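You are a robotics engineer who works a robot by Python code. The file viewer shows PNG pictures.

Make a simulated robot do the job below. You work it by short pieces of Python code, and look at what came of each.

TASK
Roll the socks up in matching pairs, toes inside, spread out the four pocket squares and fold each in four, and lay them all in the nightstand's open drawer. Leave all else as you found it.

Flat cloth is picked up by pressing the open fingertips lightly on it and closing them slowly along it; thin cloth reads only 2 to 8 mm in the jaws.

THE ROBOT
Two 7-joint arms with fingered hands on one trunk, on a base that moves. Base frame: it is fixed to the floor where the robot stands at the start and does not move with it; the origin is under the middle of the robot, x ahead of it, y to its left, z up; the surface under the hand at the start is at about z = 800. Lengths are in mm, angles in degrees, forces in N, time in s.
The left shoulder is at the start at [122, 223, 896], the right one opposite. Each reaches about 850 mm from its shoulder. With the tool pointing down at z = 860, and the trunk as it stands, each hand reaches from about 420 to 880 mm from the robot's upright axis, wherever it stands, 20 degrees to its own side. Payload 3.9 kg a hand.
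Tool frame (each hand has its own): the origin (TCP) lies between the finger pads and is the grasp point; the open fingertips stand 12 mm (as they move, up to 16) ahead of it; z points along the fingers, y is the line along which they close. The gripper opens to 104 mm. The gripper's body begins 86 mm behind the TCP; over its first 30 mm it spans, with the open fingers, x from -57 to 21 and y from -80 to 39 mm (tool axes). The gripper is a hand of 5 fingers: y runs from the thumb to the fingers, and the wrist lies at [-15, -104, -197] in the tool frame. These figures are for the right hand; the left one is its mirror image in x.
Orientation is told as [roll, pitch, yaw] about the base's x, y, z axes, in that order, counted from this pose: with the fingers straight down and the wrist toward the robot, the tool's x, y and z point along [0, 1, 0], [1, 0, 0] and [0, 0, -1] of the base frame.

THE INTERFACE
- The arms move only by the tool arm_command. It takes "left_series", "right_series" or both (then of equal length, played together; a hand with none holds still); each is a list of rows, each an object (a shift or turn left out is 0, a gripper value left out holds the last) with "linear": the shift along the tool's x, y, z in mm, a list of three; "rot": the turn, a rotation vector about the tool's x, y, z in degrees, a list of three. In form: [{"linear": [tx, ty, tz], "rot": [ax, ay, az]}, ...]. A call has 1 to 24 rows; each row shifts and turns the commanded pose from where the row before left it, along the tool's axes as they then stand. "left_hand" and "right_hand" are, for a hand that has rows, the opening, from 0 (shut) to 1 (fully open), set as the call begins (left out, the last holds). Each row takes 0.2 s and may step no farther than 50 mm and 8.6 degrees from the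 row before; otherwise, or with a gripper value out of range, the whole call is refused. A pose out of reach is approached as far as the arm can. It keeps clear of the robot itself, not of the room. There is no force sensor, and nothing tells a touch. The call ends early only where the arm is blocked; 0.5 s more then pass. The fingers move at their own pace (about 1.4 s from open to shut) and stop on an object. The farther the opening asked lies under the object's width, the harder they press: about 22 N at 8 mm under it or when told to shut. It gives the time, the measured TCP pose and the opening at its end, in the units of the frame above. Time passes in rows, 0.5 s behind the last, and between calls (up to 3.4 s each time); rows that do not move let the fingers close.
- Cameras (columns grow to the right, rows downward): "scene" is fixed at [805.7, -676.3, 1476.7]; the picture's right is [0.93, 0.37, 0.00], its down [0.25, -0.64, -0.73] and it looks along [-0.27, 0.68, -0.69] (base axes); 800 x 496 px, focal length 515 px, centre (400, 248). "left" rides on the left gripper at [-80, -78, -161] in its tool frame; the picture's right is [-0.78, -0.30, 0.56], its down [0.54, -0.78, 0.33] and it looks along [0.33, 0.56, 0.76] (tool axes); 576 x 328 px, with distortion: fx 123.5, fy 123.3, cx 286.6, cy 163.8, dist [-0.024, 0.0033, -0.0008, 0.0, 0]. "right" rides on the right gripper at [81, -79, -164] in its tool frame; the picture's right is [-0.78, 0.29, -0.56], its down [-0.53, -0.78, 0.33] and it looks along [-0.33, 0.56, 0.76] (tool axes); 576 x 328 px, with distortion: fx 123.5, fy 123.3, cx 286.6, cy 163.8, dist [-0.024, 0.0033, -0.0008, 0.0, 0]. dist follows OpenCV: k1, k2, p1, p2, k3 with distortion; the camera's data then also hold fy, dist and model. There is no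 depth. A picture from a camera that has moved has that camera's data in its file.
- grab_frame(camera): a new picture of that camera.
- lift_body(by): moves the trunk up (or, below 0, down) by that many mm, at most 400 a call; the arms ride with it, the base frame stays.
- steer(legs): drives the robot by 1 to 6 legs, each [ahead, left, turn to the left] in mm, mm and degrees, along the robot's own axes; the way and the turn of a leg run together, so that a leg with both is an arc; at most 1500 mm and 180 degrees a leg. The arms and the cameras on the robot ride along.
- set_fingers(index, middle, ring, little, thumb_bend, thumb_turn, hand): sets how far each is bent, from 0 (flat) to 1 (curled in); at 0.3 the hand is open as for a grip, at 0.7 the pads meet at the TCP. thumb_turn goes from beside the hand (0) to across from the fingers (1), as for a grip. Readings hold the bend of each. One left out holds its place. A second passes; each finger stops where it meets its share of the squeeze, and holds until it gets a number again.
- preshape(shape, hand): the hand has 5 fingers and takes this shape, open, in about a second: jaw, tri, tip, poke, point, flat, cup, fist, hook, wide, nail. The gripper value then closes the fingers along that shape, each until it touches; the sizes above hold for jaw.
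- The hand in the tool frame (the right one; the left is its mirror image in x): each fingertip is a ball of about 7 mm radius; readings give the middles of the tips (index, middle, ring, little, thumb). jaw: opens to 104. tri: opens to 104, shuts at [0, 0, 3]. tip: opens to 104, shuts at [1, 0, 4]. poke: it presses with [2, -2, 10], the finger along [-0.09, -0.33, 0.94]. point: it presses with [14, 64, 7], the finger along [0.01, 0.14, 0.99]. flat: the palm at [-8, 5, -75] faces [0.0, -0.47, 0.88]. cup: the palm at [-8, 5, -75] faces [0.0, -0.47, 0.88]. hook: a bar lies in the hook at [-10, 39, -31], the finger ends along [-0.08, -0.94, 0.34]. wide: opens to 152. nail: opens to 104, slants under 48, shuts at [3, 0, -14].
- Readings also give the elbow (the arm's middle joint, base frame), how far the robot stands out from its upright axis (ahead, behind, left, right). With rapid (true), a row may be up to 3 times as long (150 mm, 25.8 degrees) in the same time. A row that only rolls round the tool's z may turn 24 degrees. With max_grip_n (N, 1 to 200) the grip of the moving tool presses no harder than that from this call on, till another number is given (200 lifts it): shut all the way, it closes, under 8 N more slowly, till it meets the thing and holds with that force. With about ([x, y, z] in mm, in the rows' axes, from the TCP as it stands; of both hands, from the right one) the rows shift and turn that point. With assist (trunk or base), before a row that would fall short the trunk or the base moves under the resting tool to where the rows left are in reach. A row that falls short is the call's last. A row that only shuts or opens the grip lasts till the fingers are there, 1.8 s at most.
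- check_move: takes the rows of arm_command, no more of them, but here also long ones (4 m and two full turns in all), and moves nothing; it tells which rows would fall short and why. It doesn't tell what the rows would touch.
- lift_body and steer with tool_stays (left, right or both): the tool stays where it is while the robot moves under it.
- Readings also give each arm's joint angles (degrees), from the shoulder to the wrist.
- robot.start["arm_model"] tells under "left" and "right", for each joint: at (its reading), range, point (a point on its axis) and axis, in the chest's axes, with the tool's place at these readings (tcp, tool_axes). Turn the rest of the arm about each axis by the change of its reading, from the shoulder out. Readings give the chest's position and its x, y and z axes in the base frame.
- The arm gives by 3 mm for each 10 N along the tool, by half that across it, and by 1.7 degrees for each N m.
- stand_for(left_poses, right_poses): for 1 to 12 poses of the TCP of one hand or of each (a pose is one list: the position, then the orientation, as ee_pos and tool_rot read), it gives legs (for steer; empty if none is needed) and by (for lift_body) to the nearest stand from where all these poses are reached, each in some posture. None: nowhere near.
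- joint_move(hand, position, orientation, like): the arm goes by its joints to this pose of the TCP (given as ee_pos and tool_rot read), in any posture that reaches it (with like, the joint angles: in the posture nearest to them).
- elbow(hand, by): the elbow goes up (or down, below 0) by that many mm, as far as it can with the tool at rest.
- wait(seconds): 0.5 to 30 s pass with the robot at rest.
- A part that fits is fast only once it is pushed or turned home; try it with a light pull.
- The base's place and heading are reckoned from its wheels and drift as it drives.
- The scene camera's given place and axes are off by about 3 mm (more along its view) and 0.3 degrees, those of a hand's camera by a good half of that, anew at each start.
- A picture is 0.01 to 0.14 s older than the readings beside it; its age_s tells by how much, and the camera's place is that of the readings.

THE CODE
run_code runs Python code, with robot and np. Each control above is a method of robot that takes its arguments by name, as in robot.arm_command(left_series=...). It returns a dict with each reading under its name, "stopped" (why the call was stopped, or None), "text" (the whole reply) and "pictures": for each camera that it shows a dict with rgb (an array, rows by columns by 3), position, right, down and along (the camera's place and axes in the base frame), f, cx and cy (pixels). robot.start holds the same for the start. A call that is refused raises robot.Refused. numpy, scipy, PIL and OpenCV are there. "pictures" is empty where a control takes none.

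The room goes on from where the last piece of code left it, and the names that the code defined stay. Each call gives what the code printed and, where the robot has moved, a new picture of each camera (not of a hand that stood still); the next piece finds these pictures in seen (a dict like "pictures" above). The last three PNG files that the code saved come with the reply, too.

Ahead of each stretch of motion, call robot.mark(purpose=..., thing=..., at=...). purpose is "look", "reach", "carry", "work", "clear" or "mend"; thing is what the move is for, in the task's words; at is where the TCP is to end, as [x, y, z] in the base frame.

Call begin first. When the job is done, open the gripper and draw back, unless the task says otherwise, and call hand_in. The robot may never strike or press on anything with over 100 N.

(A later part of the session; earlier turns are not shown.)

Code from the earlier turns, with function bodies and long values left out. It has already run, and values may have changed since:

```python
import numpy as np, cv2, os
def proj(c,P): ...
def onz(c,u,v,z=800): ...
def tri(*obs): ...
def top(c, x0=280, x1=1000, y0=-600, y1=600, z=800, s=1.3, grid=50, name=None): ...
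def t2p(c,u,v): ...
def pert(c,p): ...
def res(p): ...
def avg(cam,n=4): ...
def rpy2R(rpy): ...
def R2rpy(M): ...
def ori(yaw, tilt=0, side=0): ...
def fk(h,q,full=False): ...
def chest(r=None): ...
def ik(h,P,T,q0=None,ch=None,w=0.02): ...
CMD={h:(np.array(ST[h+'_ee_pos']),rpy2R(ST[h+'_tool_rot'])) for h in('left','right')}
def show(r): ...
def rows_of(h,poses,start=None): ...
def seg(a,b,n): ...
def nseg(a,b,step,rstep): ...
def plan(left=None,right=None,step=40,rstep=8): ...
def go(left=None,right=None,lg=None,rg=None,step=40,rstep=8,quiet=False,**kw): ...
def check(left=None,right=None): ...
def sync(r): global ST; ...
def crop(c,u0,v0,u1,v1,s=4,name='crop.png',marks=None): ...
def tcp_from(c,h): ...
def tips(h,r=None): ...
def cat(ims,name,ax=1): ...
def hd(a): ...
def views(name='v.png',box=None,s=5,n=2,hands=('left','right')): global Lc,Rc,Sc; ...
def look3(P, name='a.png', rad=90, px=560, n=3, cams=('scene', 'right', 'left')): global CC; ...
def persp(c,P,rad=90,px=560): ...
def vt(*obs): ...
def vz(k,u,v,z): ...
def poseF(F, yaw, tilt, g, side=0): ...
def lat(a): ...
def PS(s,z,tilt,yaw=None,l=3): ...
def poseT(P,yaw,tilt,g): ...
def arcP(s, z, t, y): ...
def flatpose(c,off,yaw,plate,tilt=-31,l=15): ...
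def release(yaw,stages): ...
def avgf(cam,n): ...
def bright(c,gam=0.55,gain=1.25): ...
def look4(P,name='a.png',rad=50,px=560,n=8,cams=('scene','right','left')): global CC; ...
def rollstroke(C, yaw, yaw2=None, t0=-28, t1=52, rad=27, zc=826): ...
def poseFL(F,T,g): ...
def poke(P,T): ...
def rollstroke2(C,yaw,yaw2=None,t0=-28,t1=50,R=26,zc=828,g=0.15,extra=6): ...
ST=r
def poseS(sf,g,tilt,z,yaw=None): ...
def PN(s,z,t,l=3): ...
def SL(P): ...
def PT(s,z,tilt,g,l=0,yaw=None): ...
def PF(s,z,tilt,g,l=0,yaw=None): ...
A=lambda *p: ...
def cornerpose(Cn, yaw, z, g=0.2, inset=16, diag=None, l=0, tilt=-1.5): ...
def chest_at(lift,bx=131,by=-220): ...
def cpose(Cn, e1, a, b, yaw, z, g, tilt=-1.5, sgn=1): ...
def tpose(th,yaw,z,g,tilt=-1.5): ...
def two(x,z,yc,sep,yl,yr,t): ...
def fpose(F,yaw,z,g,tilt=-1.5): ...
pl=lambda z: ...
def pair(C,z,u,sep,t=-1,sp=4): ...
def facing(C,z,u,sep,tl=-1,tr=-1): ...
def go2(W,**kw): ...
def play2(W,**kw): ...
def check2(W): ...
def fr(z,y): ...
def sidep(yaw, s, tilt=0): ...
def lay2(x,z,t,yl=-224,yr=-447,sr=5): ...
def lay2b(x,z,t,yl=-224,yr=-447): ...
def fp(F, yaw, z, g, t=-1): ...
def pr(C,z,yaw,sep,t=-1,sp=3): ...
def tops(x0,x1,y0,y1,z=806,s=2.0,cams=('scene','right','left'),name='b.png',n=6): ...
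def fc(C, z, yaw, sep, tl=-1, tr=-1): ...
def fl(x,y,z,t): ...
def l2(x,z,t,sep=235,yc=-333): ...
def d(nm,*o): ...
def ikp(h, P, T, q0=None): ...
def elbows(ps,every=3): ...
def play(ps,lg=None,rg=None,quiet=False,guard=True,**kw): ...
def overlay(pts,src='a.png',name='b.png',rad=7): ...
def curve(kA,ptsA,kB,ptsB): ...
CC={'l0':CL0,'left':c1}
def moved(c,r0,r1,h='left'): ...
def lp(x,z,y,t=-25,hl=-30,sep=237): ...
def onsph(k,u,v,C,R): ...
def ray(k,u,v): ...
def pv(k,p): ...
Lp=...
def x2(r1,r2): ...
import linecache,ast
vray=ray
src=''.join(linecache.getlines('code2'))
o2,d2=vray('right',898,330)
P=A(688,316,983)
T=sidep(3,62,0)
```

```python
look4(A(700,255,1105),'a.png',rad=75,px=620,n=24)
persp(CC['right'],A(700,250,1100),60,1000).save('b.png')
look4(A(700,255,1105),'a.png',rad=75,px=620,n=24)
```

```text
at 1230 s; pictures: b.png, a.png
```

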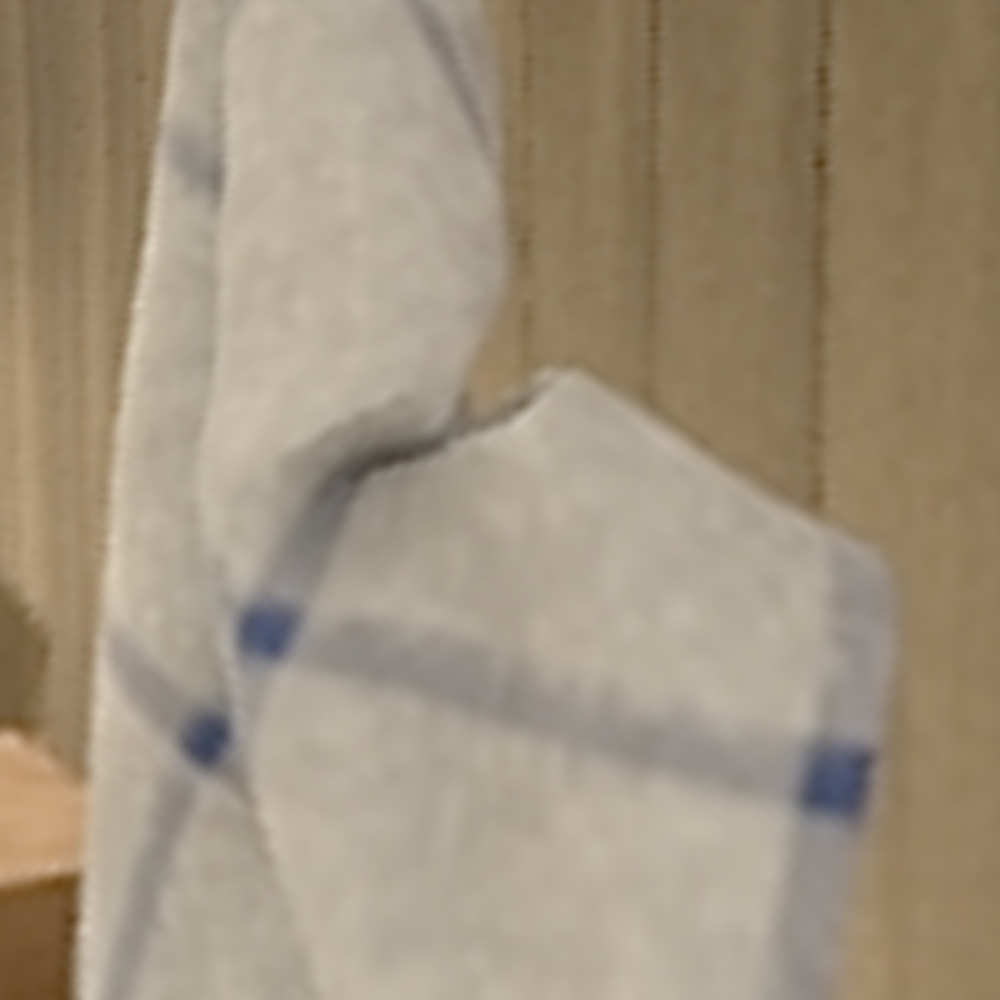

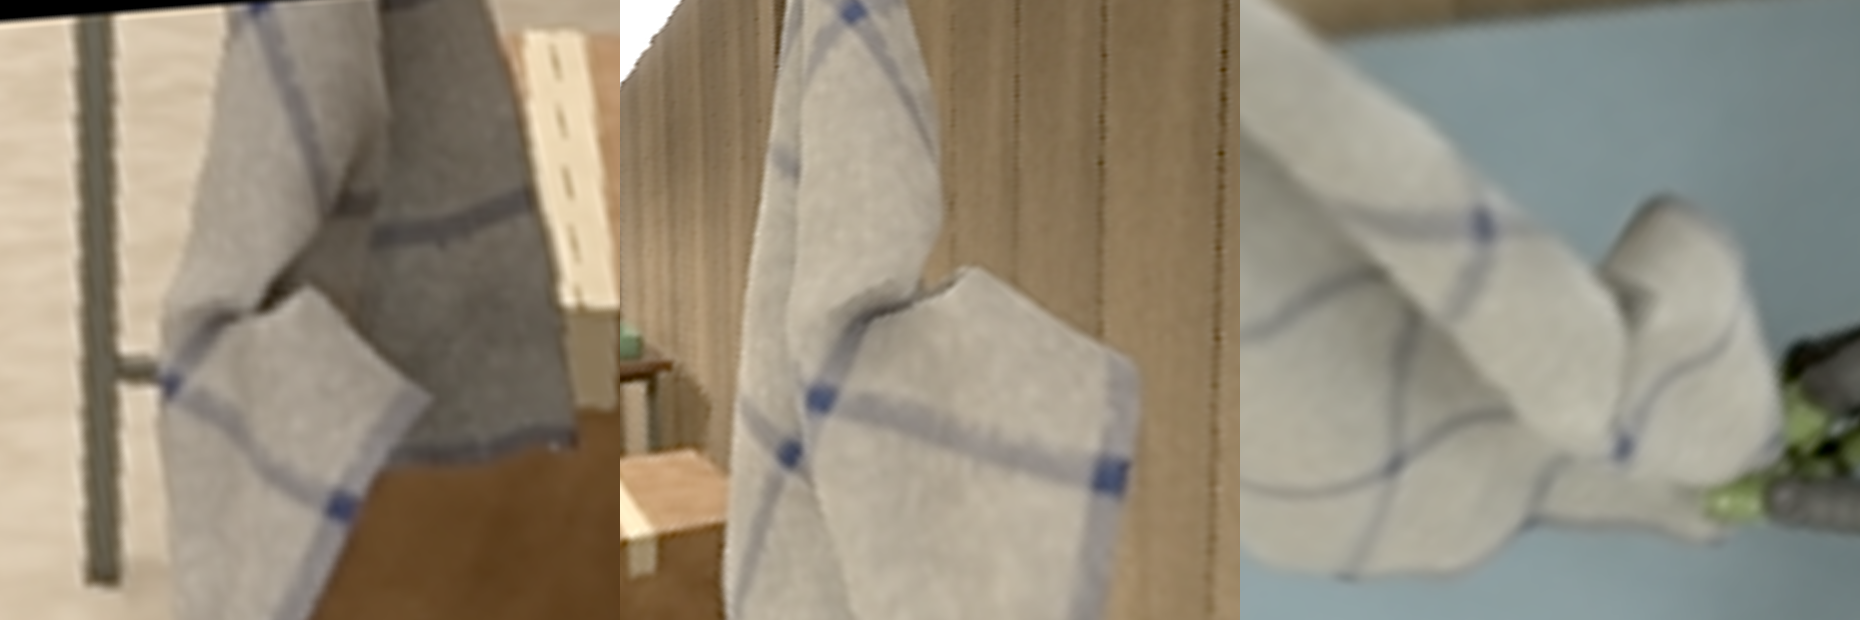

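```python
pts={}
for nm,o in dict(dot2=(('scene',340,507),('right',1110,475),('left',1778,442)),
  apex=(('scene',432,398),('right',1138,358)),
  peak=(('scene',305,288),('right',968,268)),
  c68_136=(('scene',168,383),('right',820,400),('left',1625,447)),
  c136_68=(('scene',257,5),('right',852,12),('left',1483,220)),
  c136_136=(('right',790,455),('left',1398,465)),
  valley=(('scene',222,322),('right',868,315)),
  notch=(('scene',260,308),('right',920,295))).items():
    pts[nm],e=vt(*o);print(nm,pts[nm],e,round(np.linalg.norm(pts[nm]-Lp)))
import itertools
for a,b in itertools.combinations(pts,2): print(a,b,round(np.linalg.norm(pts[a]-pts[b])),end=' | ')
print(onsph('scene',578,442,Lp,230),onsph('scene',578,442,Lp,250))
```

```text
dot2 [ 697.4  196.1 1075.4] [16.5, 10.4, 25.3] 241
apex [ 733.1  218.9 1097.1] [1.3, 1.3] 213
peak [ 701.1  238.4 1116.3] [0.9, 0.9] 183
c68_136 [ 667.8  239.8 1089.5] [1.1, 1.4, 1.0] 208
c136_68 [ 686.3  268.9 1177.6] [0.7, 0.8, 1.4] 116
c136_136 [ 677.2  297.4 1062.1] [0.7, 0.7] 214
valley [ 679.9  244.2 1105.3] [0.1, 0.1] 191
notch [ 690.   239.8 1110.3] [0.7, 0.7] 188
dot2 apex 48 | dot2 peak 59 | dot2 c68_136 55 | dot2 c136_68 126 | dot2 c136_136 104 | dot2 valley 59 | dot2 notch 56 | apex peak 42 | apex c68_136 69 | apex c136_68 106 | apex c136_136 103 | apex valley 59 | apex notch 50 | peak c68_136 43 | peak c136_68 70 | peak c136_136 84 | peak valley 25 | peak notch 13 | c68_136 c136_68 95 | c68_136 c136_136 64 | c68_136 valley 20 | c68_136 notch 30 | c136_68 c136_136 119 | c136_68 valley 77 | c136_68 notch 73 | c136_136 valley 69 | c136_136 notch 76 | valley notch 12 | [array([ 767.8,  204.3, 1095.3]), array([ 763.6,  301. , 1053.6])] [array([ 770.1,  150.5, 1118.5]), array([ 761.3,  354.7, 1030.4])]
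at 1230 s; pictures: none, as the robot has not moved
```

```python
look4(A(689,205,990),'a.png',rad=60,px=900,n=24,cams=('right','left'))
```

```text
at 1230 s; pictures: a.png
```

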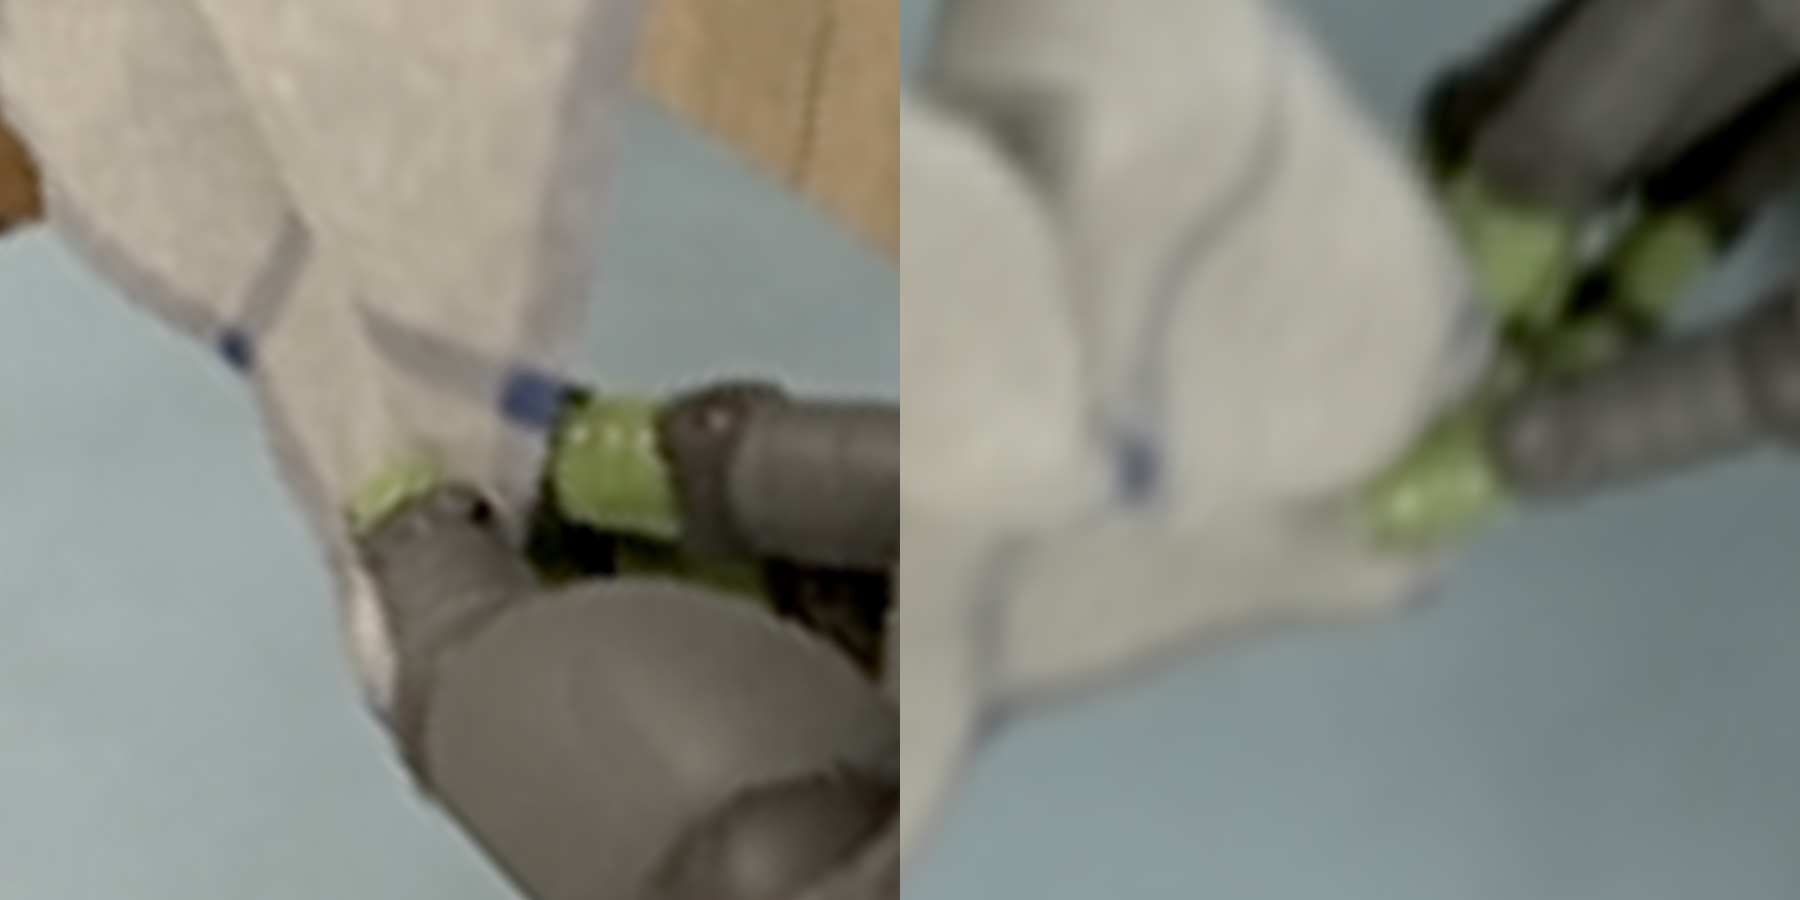

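```python
W=[((A(698,385,1240),sidep(-4,-8,-17)),(A(690,165,1090),sidep(3,45,-6))),
   ((A(694,420,1170),sidep(-4,-20,-14)),(A(690,165,1205),sidep(3,8,-15)))]
W2=[(A(694,428,1172),sidep(-4,-22,-13)),(A(692,455,1175),sidep(-4,-30,-10)),(A(690,425,1065),sidep(-6,-52,-3))]
ok=check2(W);print(ok)
print(elbows(plan([w[0] for w in W]+W2,[w[1] for w in W])))
if ok:
    robot.mark(purpose='mend',thing='buckle in grey pocket square',at=[690,165,1205])
    go2(W,step=30,max_grip_n=7,quiet=True)
    go(left=W2,step=[4,20,35],lg=.35,max_grip_n=7)
    Lp=CMD['right'][0]
    for i in range(3): look4(A(690,190,1040),'a.png',rad=190,px=620,n=8)
```

```text
every row is in reach
left fingertips at the last pose, as now bent (base frame): [[699.0, 415.0, 1169.0], [698.0, 433.0, 1161.0], [697.0, 448.0, 1159.0], [697.0, 466.0, 1166.0], [690.0, 422.0, 1165.0]]
right fingertips at the last pose, as now bent (base frame): [[695.0, 171.0, 1203.0], [694.0, 154.0, 1200.0], [692.0, 137.0, 1201.0], [691.0, 120.0, 1211.0], [685.0, 165.0, 1199.0]]
True
{'left': array([[ 385.,  589., 1256.],
       [ 368.,  630., 1216.],
       [ 351.,  656., 1180.],
       [ 337.,  670., 1160.],
       [ 326.,  683., 1093.],
       [ 330.,  675., 1041.]]), 'right': array([[ 426., -235., 1016.],
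       [ 448., -219., 1132.],
       [ 437., -169., 1246.],
       [ 428., -148., 1276.],
       [ 427., -148., 1276.],
       [ 427., -148., 1276.]])}
t 1236.8 stopped None
left [690.7, 427.5, 1063.8] [-52.4, -2.1, -3.5] w 34.6 err [ 0.7  2.5 -1.2] bend [0.56, 0.56, 0.56, 0.56, 0.57, 1.0] q [95, 70, -75, 91, 122, -48, 27]
right [689.5, 165.8, 1205.4] [7.8, -15.2, 0.8] w 0.0 err [-0.5  0.8  0.4] bend [0.68, 0.71, 0.72, 0.72, 0.7, 1.0] q [120, 18, -73, 86, 66, -88, 67]
at 1240 s; pictures: scene, right, left, a.png
```

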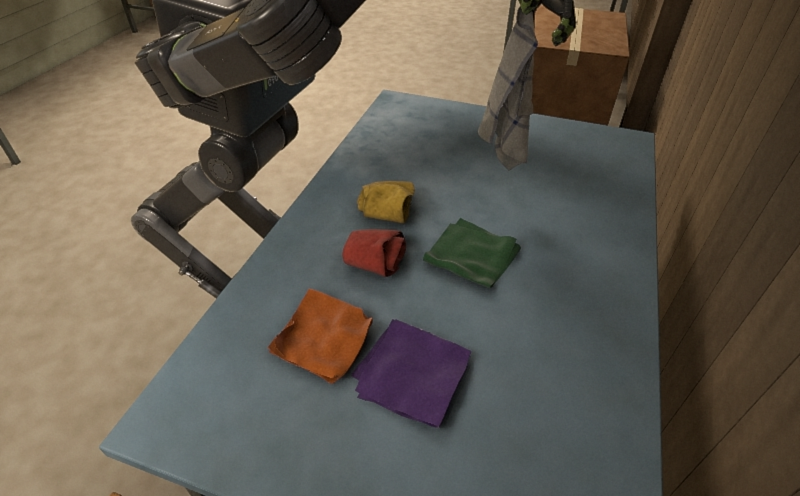

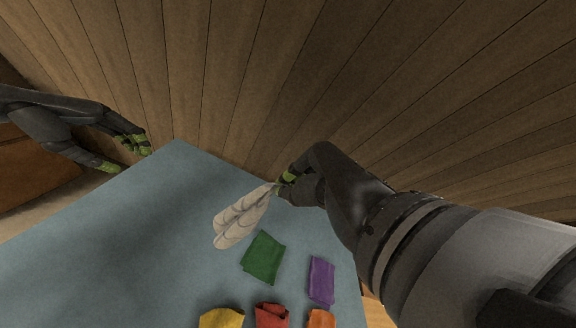

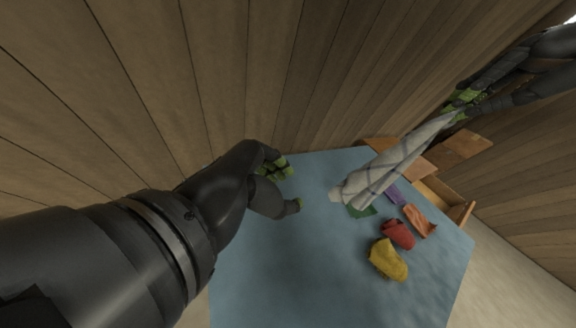

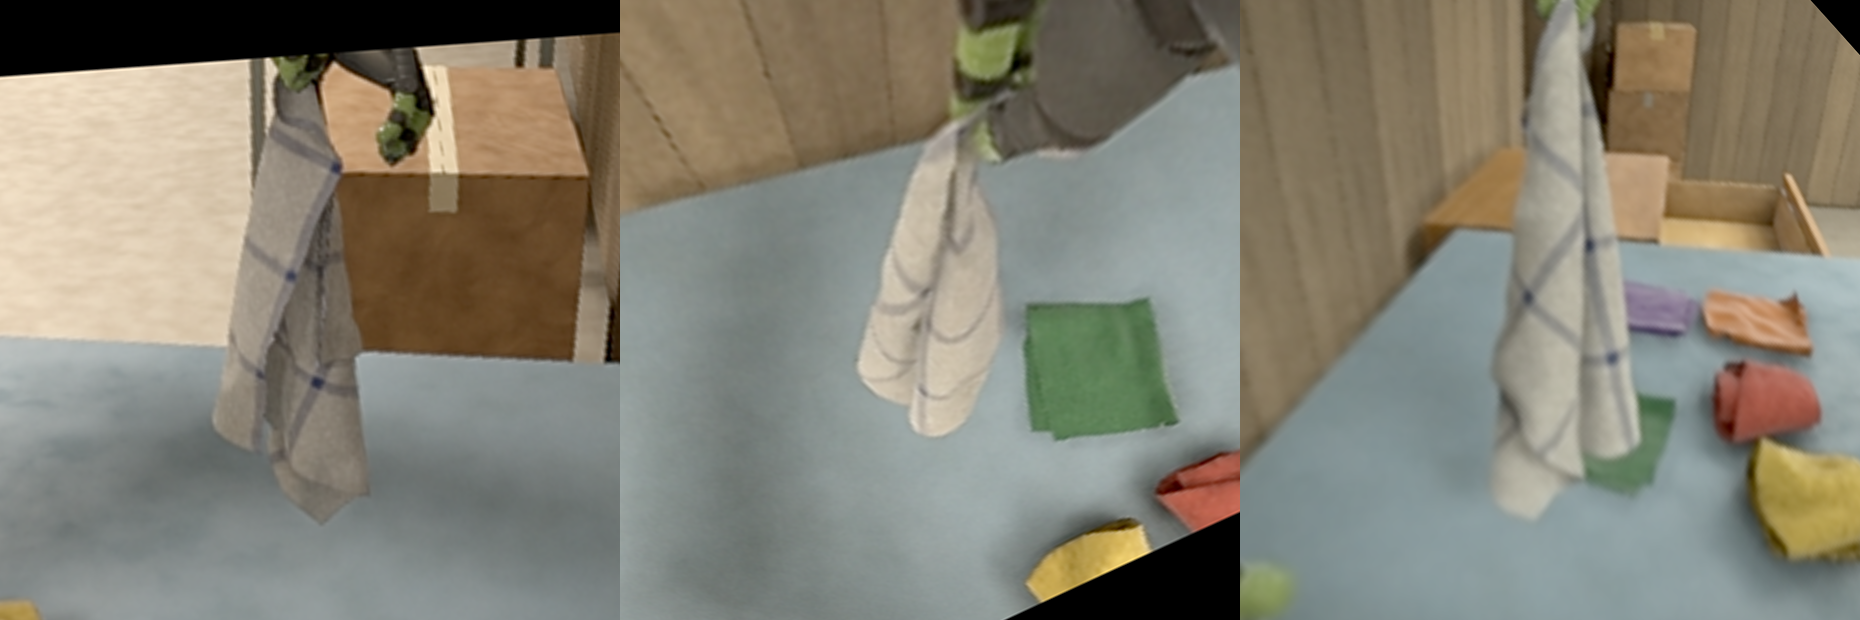

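```python
look4(A(690,190,1000),'a.png',rad=120,px=900,n=20,cams=('scene','left'))
```

```text
at 1240 s; pictures: a.png
```

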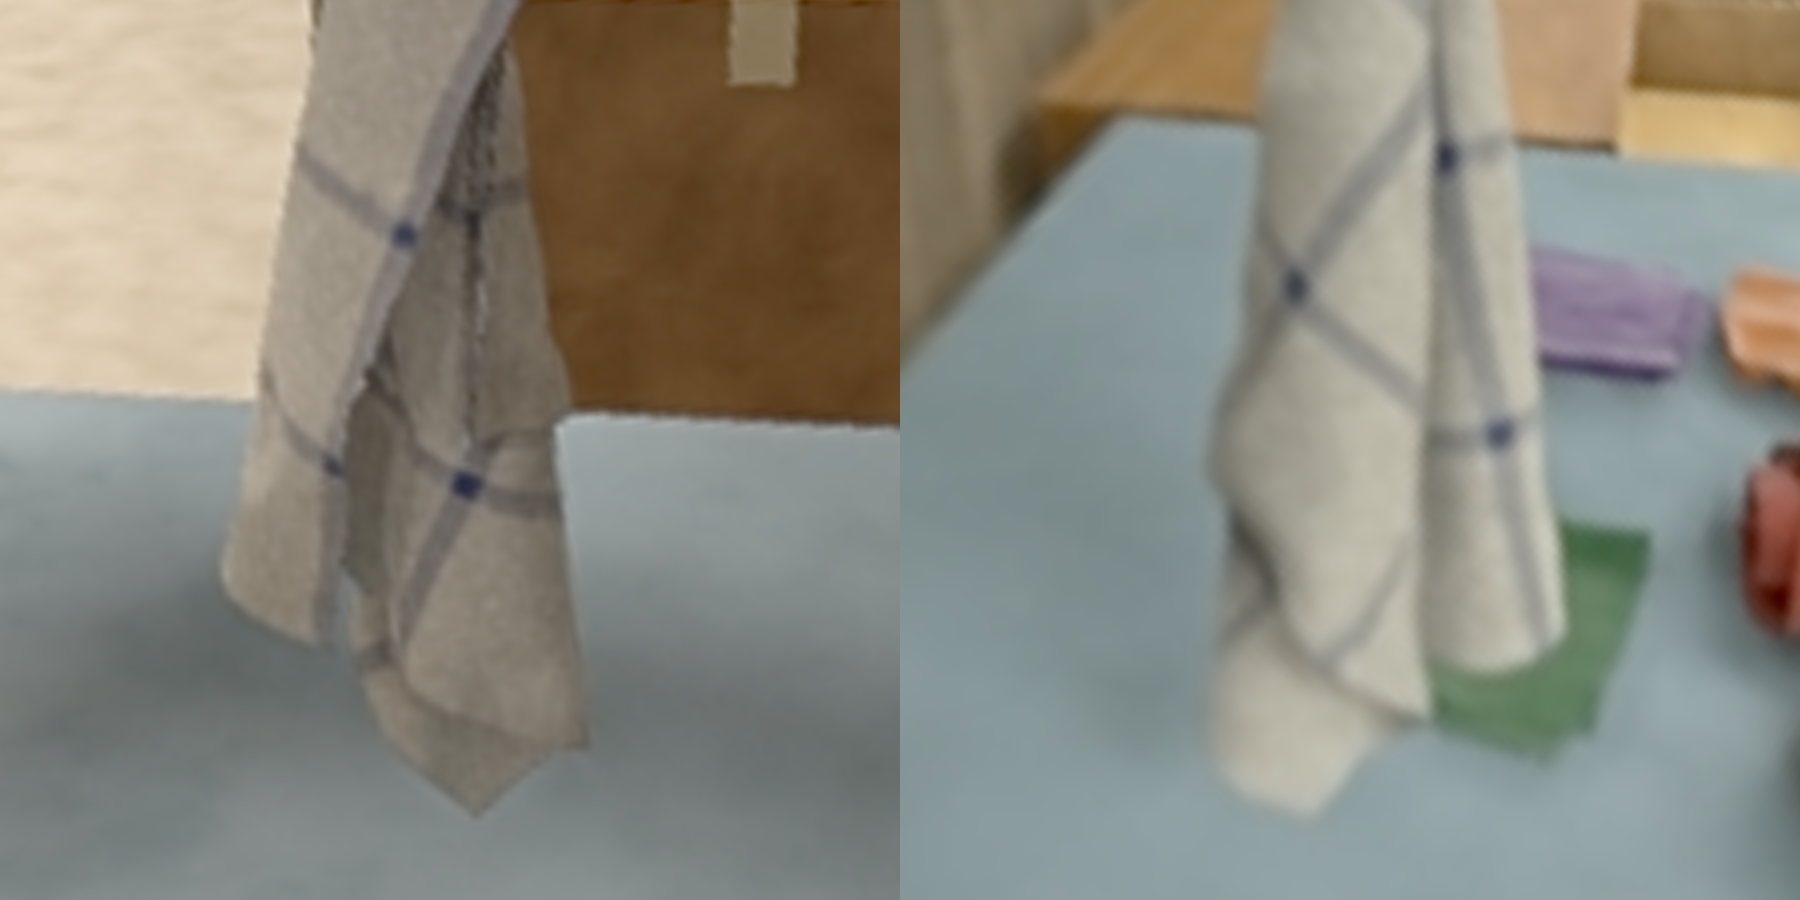

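```python
Sx=bright(avgf('scene',40))
a=persp(Sx,A(690,175,1090),70,900);b=persp(Sx,A(690,175,985),70,900);cat([a,b],'b.png')
look4(A(690,190,1050),'a.png',rad=100,px=900,n=20,cams=('right','left'))
```

```text
at 1240 s; pictures: b.png, a.png
```

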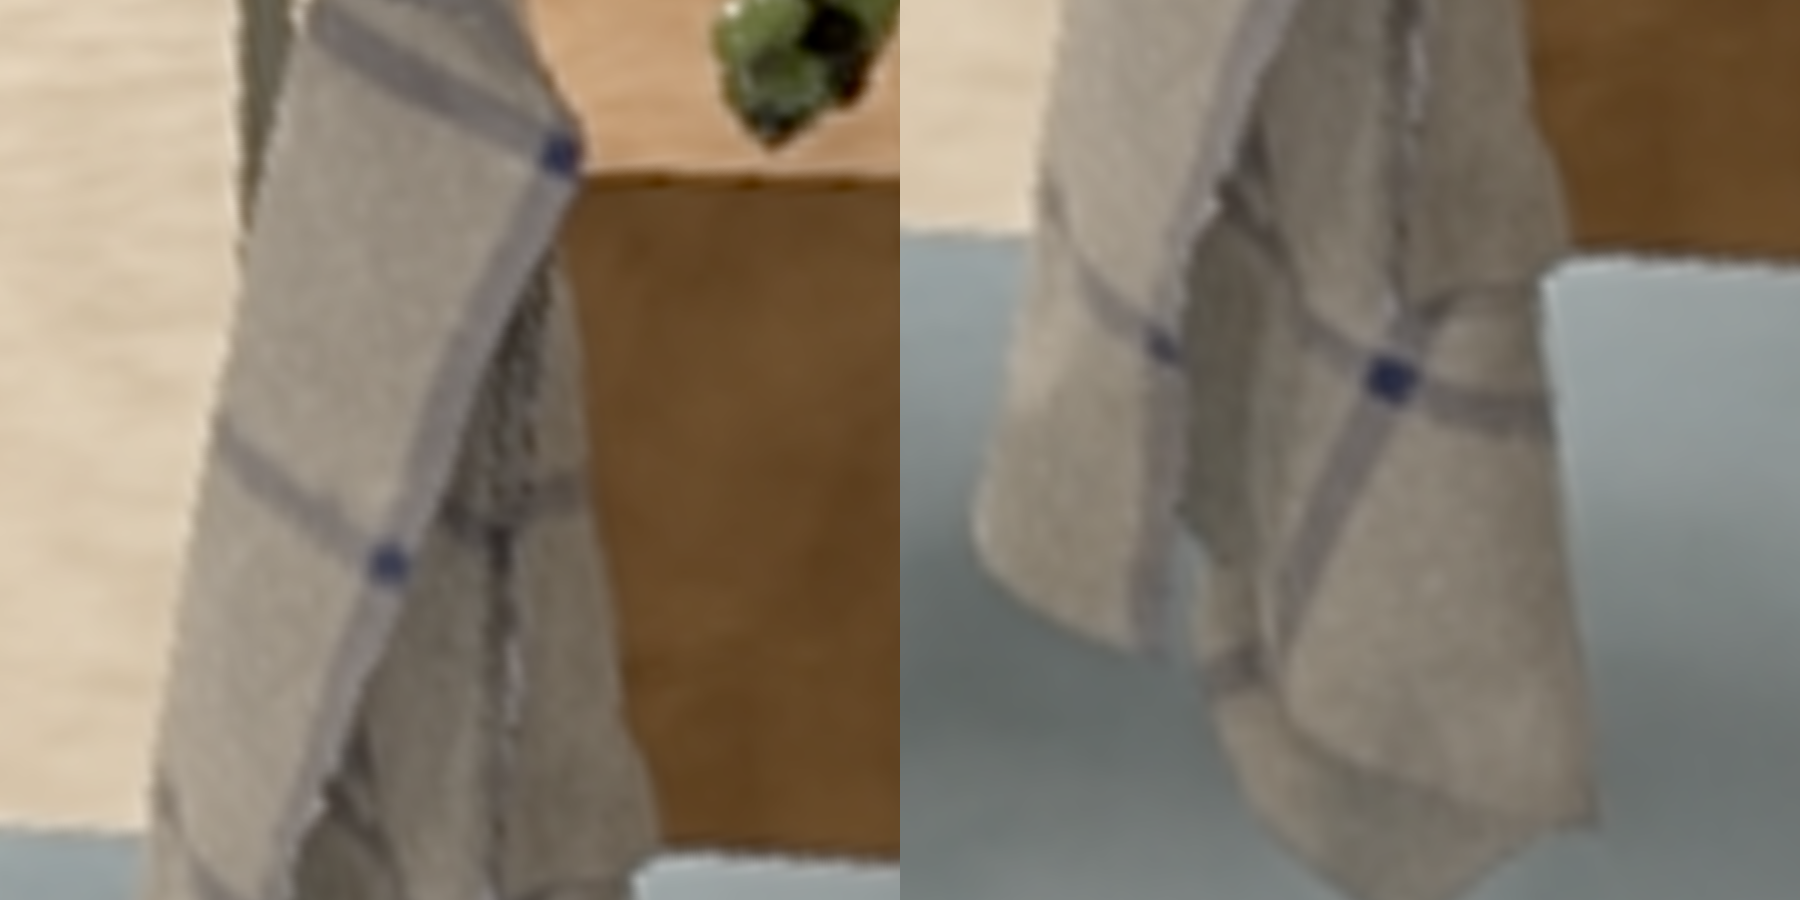

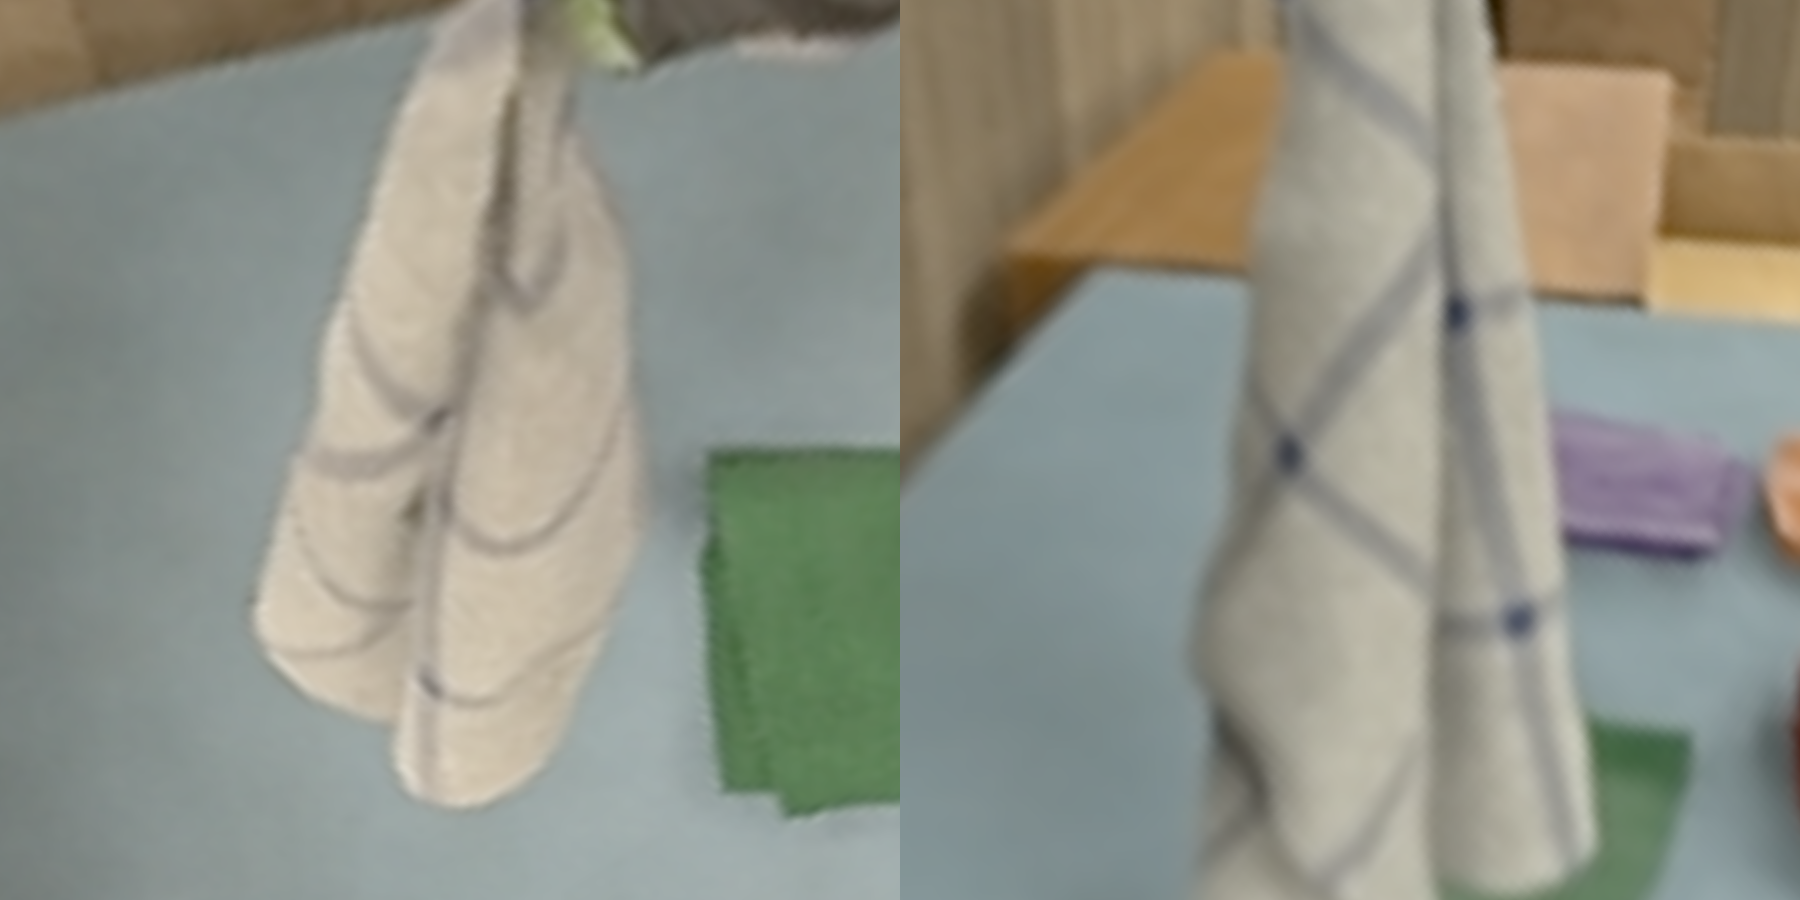

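```python
W=[(A(665,168,1208),sidep(42,-18,-9)),(A(645,170,1208),sidep(82,-45,-3))]
r=check(right=W);print(elbows(plan(None,W)))
if 'every row' in r['text']:
    robot.mark(purpose='work',thing='spread grey pocket square',at=[645,170,1208])
    go(right=W,rstep=7,max_grip_n=7)
    Lp=CMD['right'][0]
    for i in range(3): look4(A(645,180,1040),'a.png',rad=190,px=620,n=8)
```

```text
every row is in reach
right fingertips at the last pose, as now bent (base frame): [[644.0, 174.0, 1200.0], [656.0, 169.0, 1213.0], [665.0, 167.0, 1228.0], [667.0, 168.0, 1247.0], [647.0, 162.0, 1205.0]]
{'right': array([[ 431., -149., 1269.],
       [ 431., -152., 1267.],
       [ 433., -158., 1261.],
       [ 435., -179., 1240.],
       [ 436., -192., 1225.]])}
t 1244.0 stopped None
left [691.1, 427.5, 1063.3] [-52.4, -2.1, -3.5] w 34.6 err [ 1.1  2.5 -1.7] bend [0.56, 0.56, 0.56, 0.56, 0.57, 1.0] q [94, 70, -76, 91, 122, -48, 27]
right [645.2, 169.5, 1207.4] [-45.0, -1.8, 84.1] w 0.0 err [ 0.2 -0.5 -0.6] bend [0.69, 0.71, 0.72, 0.72, 0.7, 1.0] q [117, 27, -68, 99, 81, -70, -20]
at 1246 s; pictures: scene, right, a.png
```

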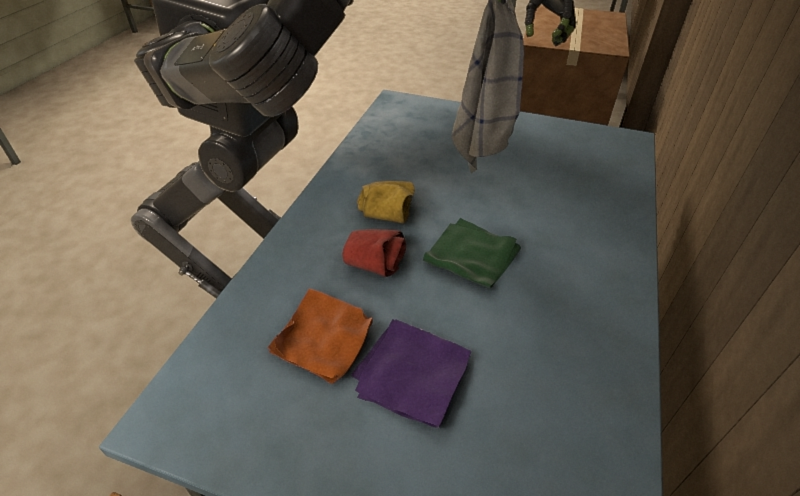

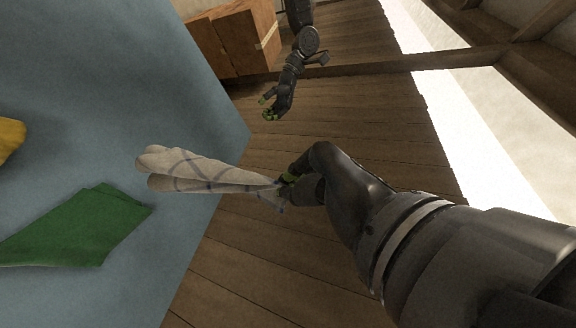

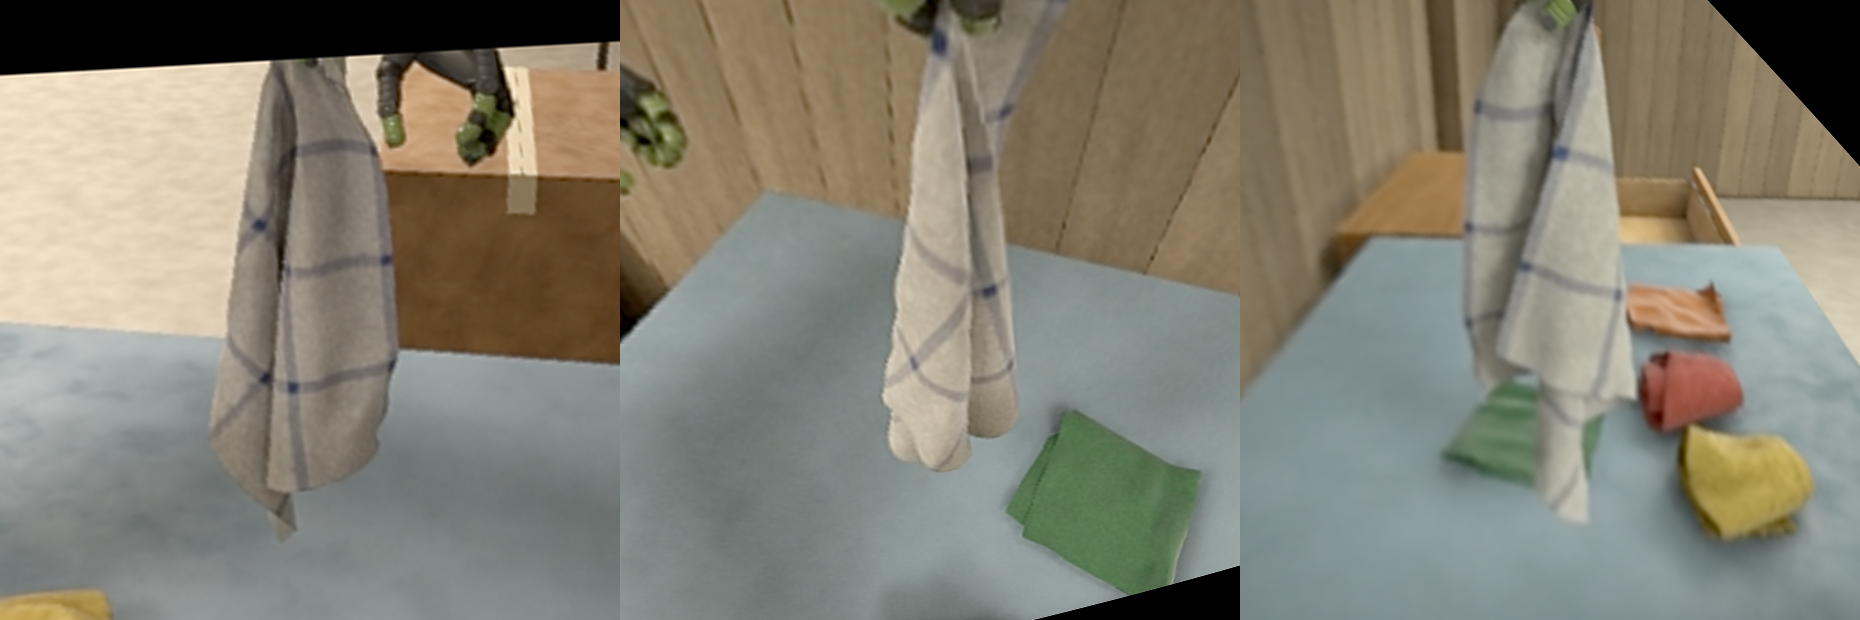

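```python
look4(A(640,200,1020),'a.png',rad=100,px=620,n=20)
```

```text
at 1246 s; pictures: a.png
```

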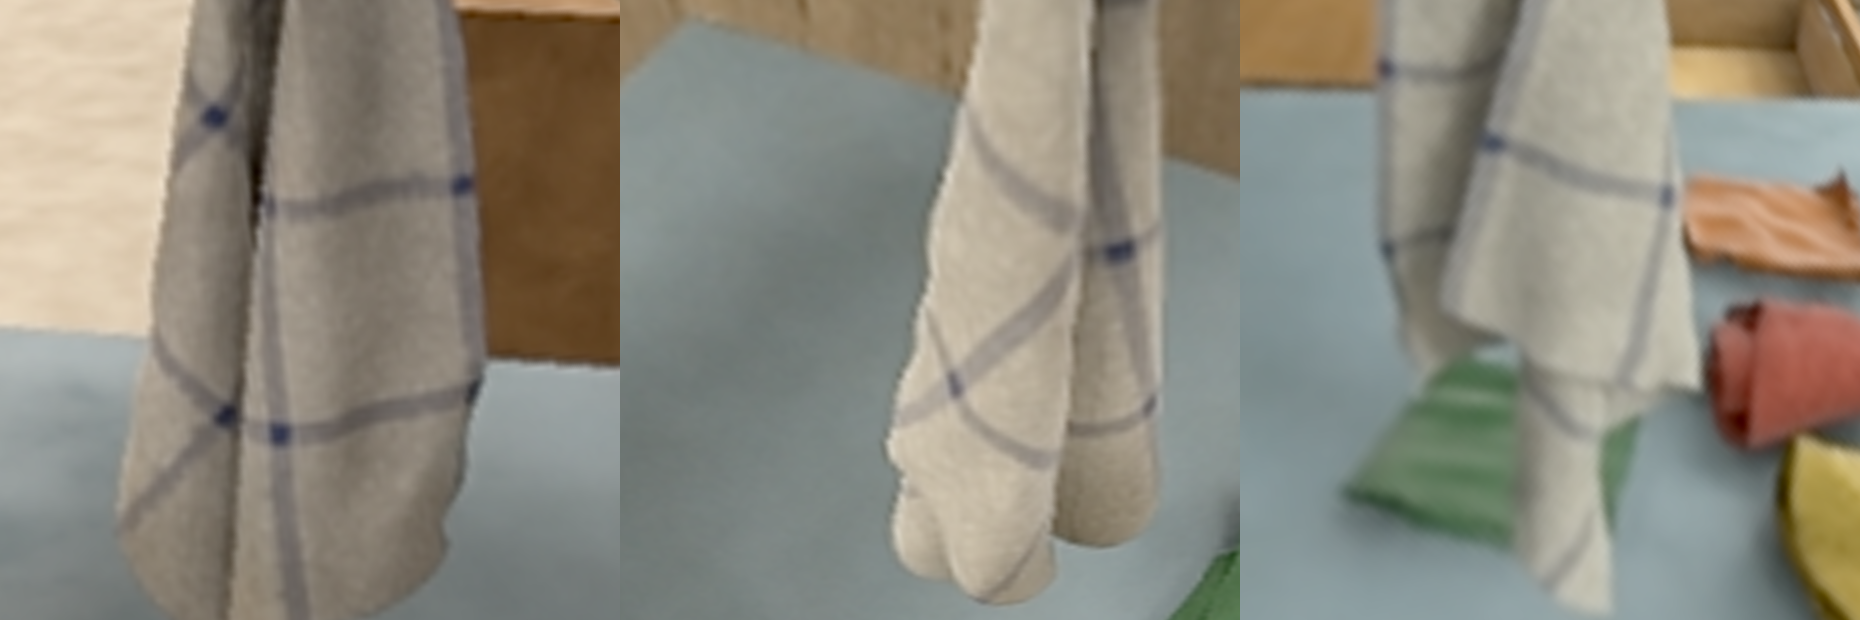

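```python
X,e=vt(('left',1667,193),('right',955,383));print(X,e,np.linalg.norm(X-Lp))
for u,v in ((892,432),(900,420),(888,445)):
    print(vt(('left',1622,385),('right',u,v)))
for nm,(u,v) in dict(dot1=(1492,143),R=(1442,308),E2s=(1622,385)).items():
    o,dd=vray('left',u,v)
    for y in (175,190,205,220,235):
        p=o+dd*(y-o[1])/dd[1];print(nm,p.round(),'X',round(np.linalg.norm(p-X)),'pinch',round(np.linalg.norm(p-Lp)),pv('right',p),pv('scene',p))
d('BD dot3',('scene',473,392),('left',1388,248))
d('BD dot2',('scene',461,185),('left',1388,68))
```

```text
[ 602.5  171.5 1048.2] [1.8, 1.8] 165.36184565975304
(array([613.5, 198.4, 988.9]), [2.7, 2.7])
(array([615.6, 198.3, 990.1]), [0.3, 0.3])
(array([611.7, 197.5, 987. ]), [4.7, 4.7])
dot1 [ 661.  175. 1066.] X 61 pinch 143 (1040, 191) (362, 218)
dot1 [ 659.  190. 1073.] X 64 pinch 137 (991, 161) (363, 177)
dot1 [ 657.  205. 1080.] X 71 pinch 133 (941, 131) (365, 137)
dot1 [ 654.  220. 1087.] X 81 pinch 131 (891, 100) (366, 98)
dot1 [ 652.  235. 1094.] X 93 pinch 131 (840, 69) (368, 59)
R [ 680.  175. 1003.] X 90 pinch 209 (1046, 288) (421, 405)
R [ 677.  190. 1012.] X 85 pinch 199 (1005, 260) (419, 355)
R [ 674.  205. 1022.] X 83 pinch 192 (963, 232) (418, 306)
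R [ 671.  220. 1032.] X 86 pinch 185 (920, 203) (416, 258)
R [ 668.  235. 1041.] X 92 pinch 180 (876, 173) (414, 211)
E2s [616. 175. 973.] X 76 pinch 237 (963, 472) (223, 467)
E2s [616. 190. 984.] X 68 pinch 227 (923, 438) (232, 415)
E2s [616. 205. 995.] X 64 pinch 218 (883, 402) (240, 364)
E2s [ 616.  220. 1006.] X 65 pinch 210 (841, 366) (249, 314)
E2s [ 615.  235. 1017.] X 72 pinch 204 (798, 329) (257, 264)
BD dot3 [ 700.1  160.3 1017.4] [1.4, 1.4] 199
BD dot2 [ 694.3  163.2 1085.8] [1.3, 1.3] 132
at 1246 s; pictures: none, as the robot has not moved
```

```python
W=[((A(705,340,1065),sidep(-26,-56,-2)),(A(620,170,1208),sidep(93,-43,-3))),
   ((A(700,275,1062),sidep(-46,-62,0)),(A(595,170,1208),sidep(104,-40,-3)))]
ok=check2(W);print(ok)
print(elbows(plan([w[0] for w in W],[w[1] for w in W])))
if ok:
    robot.mark(purpose='reach',thing='second corner of grey pocket square',at=[700,275,1062])
    go2(W,step=25,rstep=6,max_grip_n=7)
    Lp=CMD['right'][0]
    for i in range(3): look4(A(610,195,1025),'a.png',rad=110,px=620,n=10)
```

```text
every row is in reach
left fingertips at the last pose, as now bent (base frame): [[713.0, 255.0, 1065.0], [719.0, 261.0, 1050.0], [728.0, 268.0, 1037.0], [742.0, 279.0, 1029.0], [681.0, 295.0, 1060.0]]
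right fingertips at the last pose, as now bent (base frame): [[592.0, 172.0, 1201.0], [606.0, 174.0, 1212.0], [616.0, 175.0, 1226.0], [619.0, 177.0, 1245.0], [601.0, 164.0, 1206.0]]
True
{'left': array([[ 356.,  660., 1043.],
       [ 435.,  578., 1030.],
       [ 471.,  522., 1054.]]), 'right': array([[ 439., -195., 1216.],
       [ 438., -206., 1202.],
       [ 442., -206., 1191.]])}
t 1248.3 stopped None
left [700.5, 276.8, 1061.9] [-62.2, -0.5, -46.0] w 34.6 err [ 0.5  1.8 -0.1] bend [0.56, 0.56, 0.56, 0.56, 0.57, 1.0] q [92, 32, -70, 49, 142, -84, -4]
right [594.8, 169.5, 1208.0] [-40.1, -1.9, 105.9] w 0.0 err [-0.2 -0.5  0. ] bend [0.7, 0.71, 0.72, 0.72, 0.7, 1.0] q [112, 30, -60, 99, 102, -71, -42]
at 1249 s; pictures: scene, right, left, a.png
```

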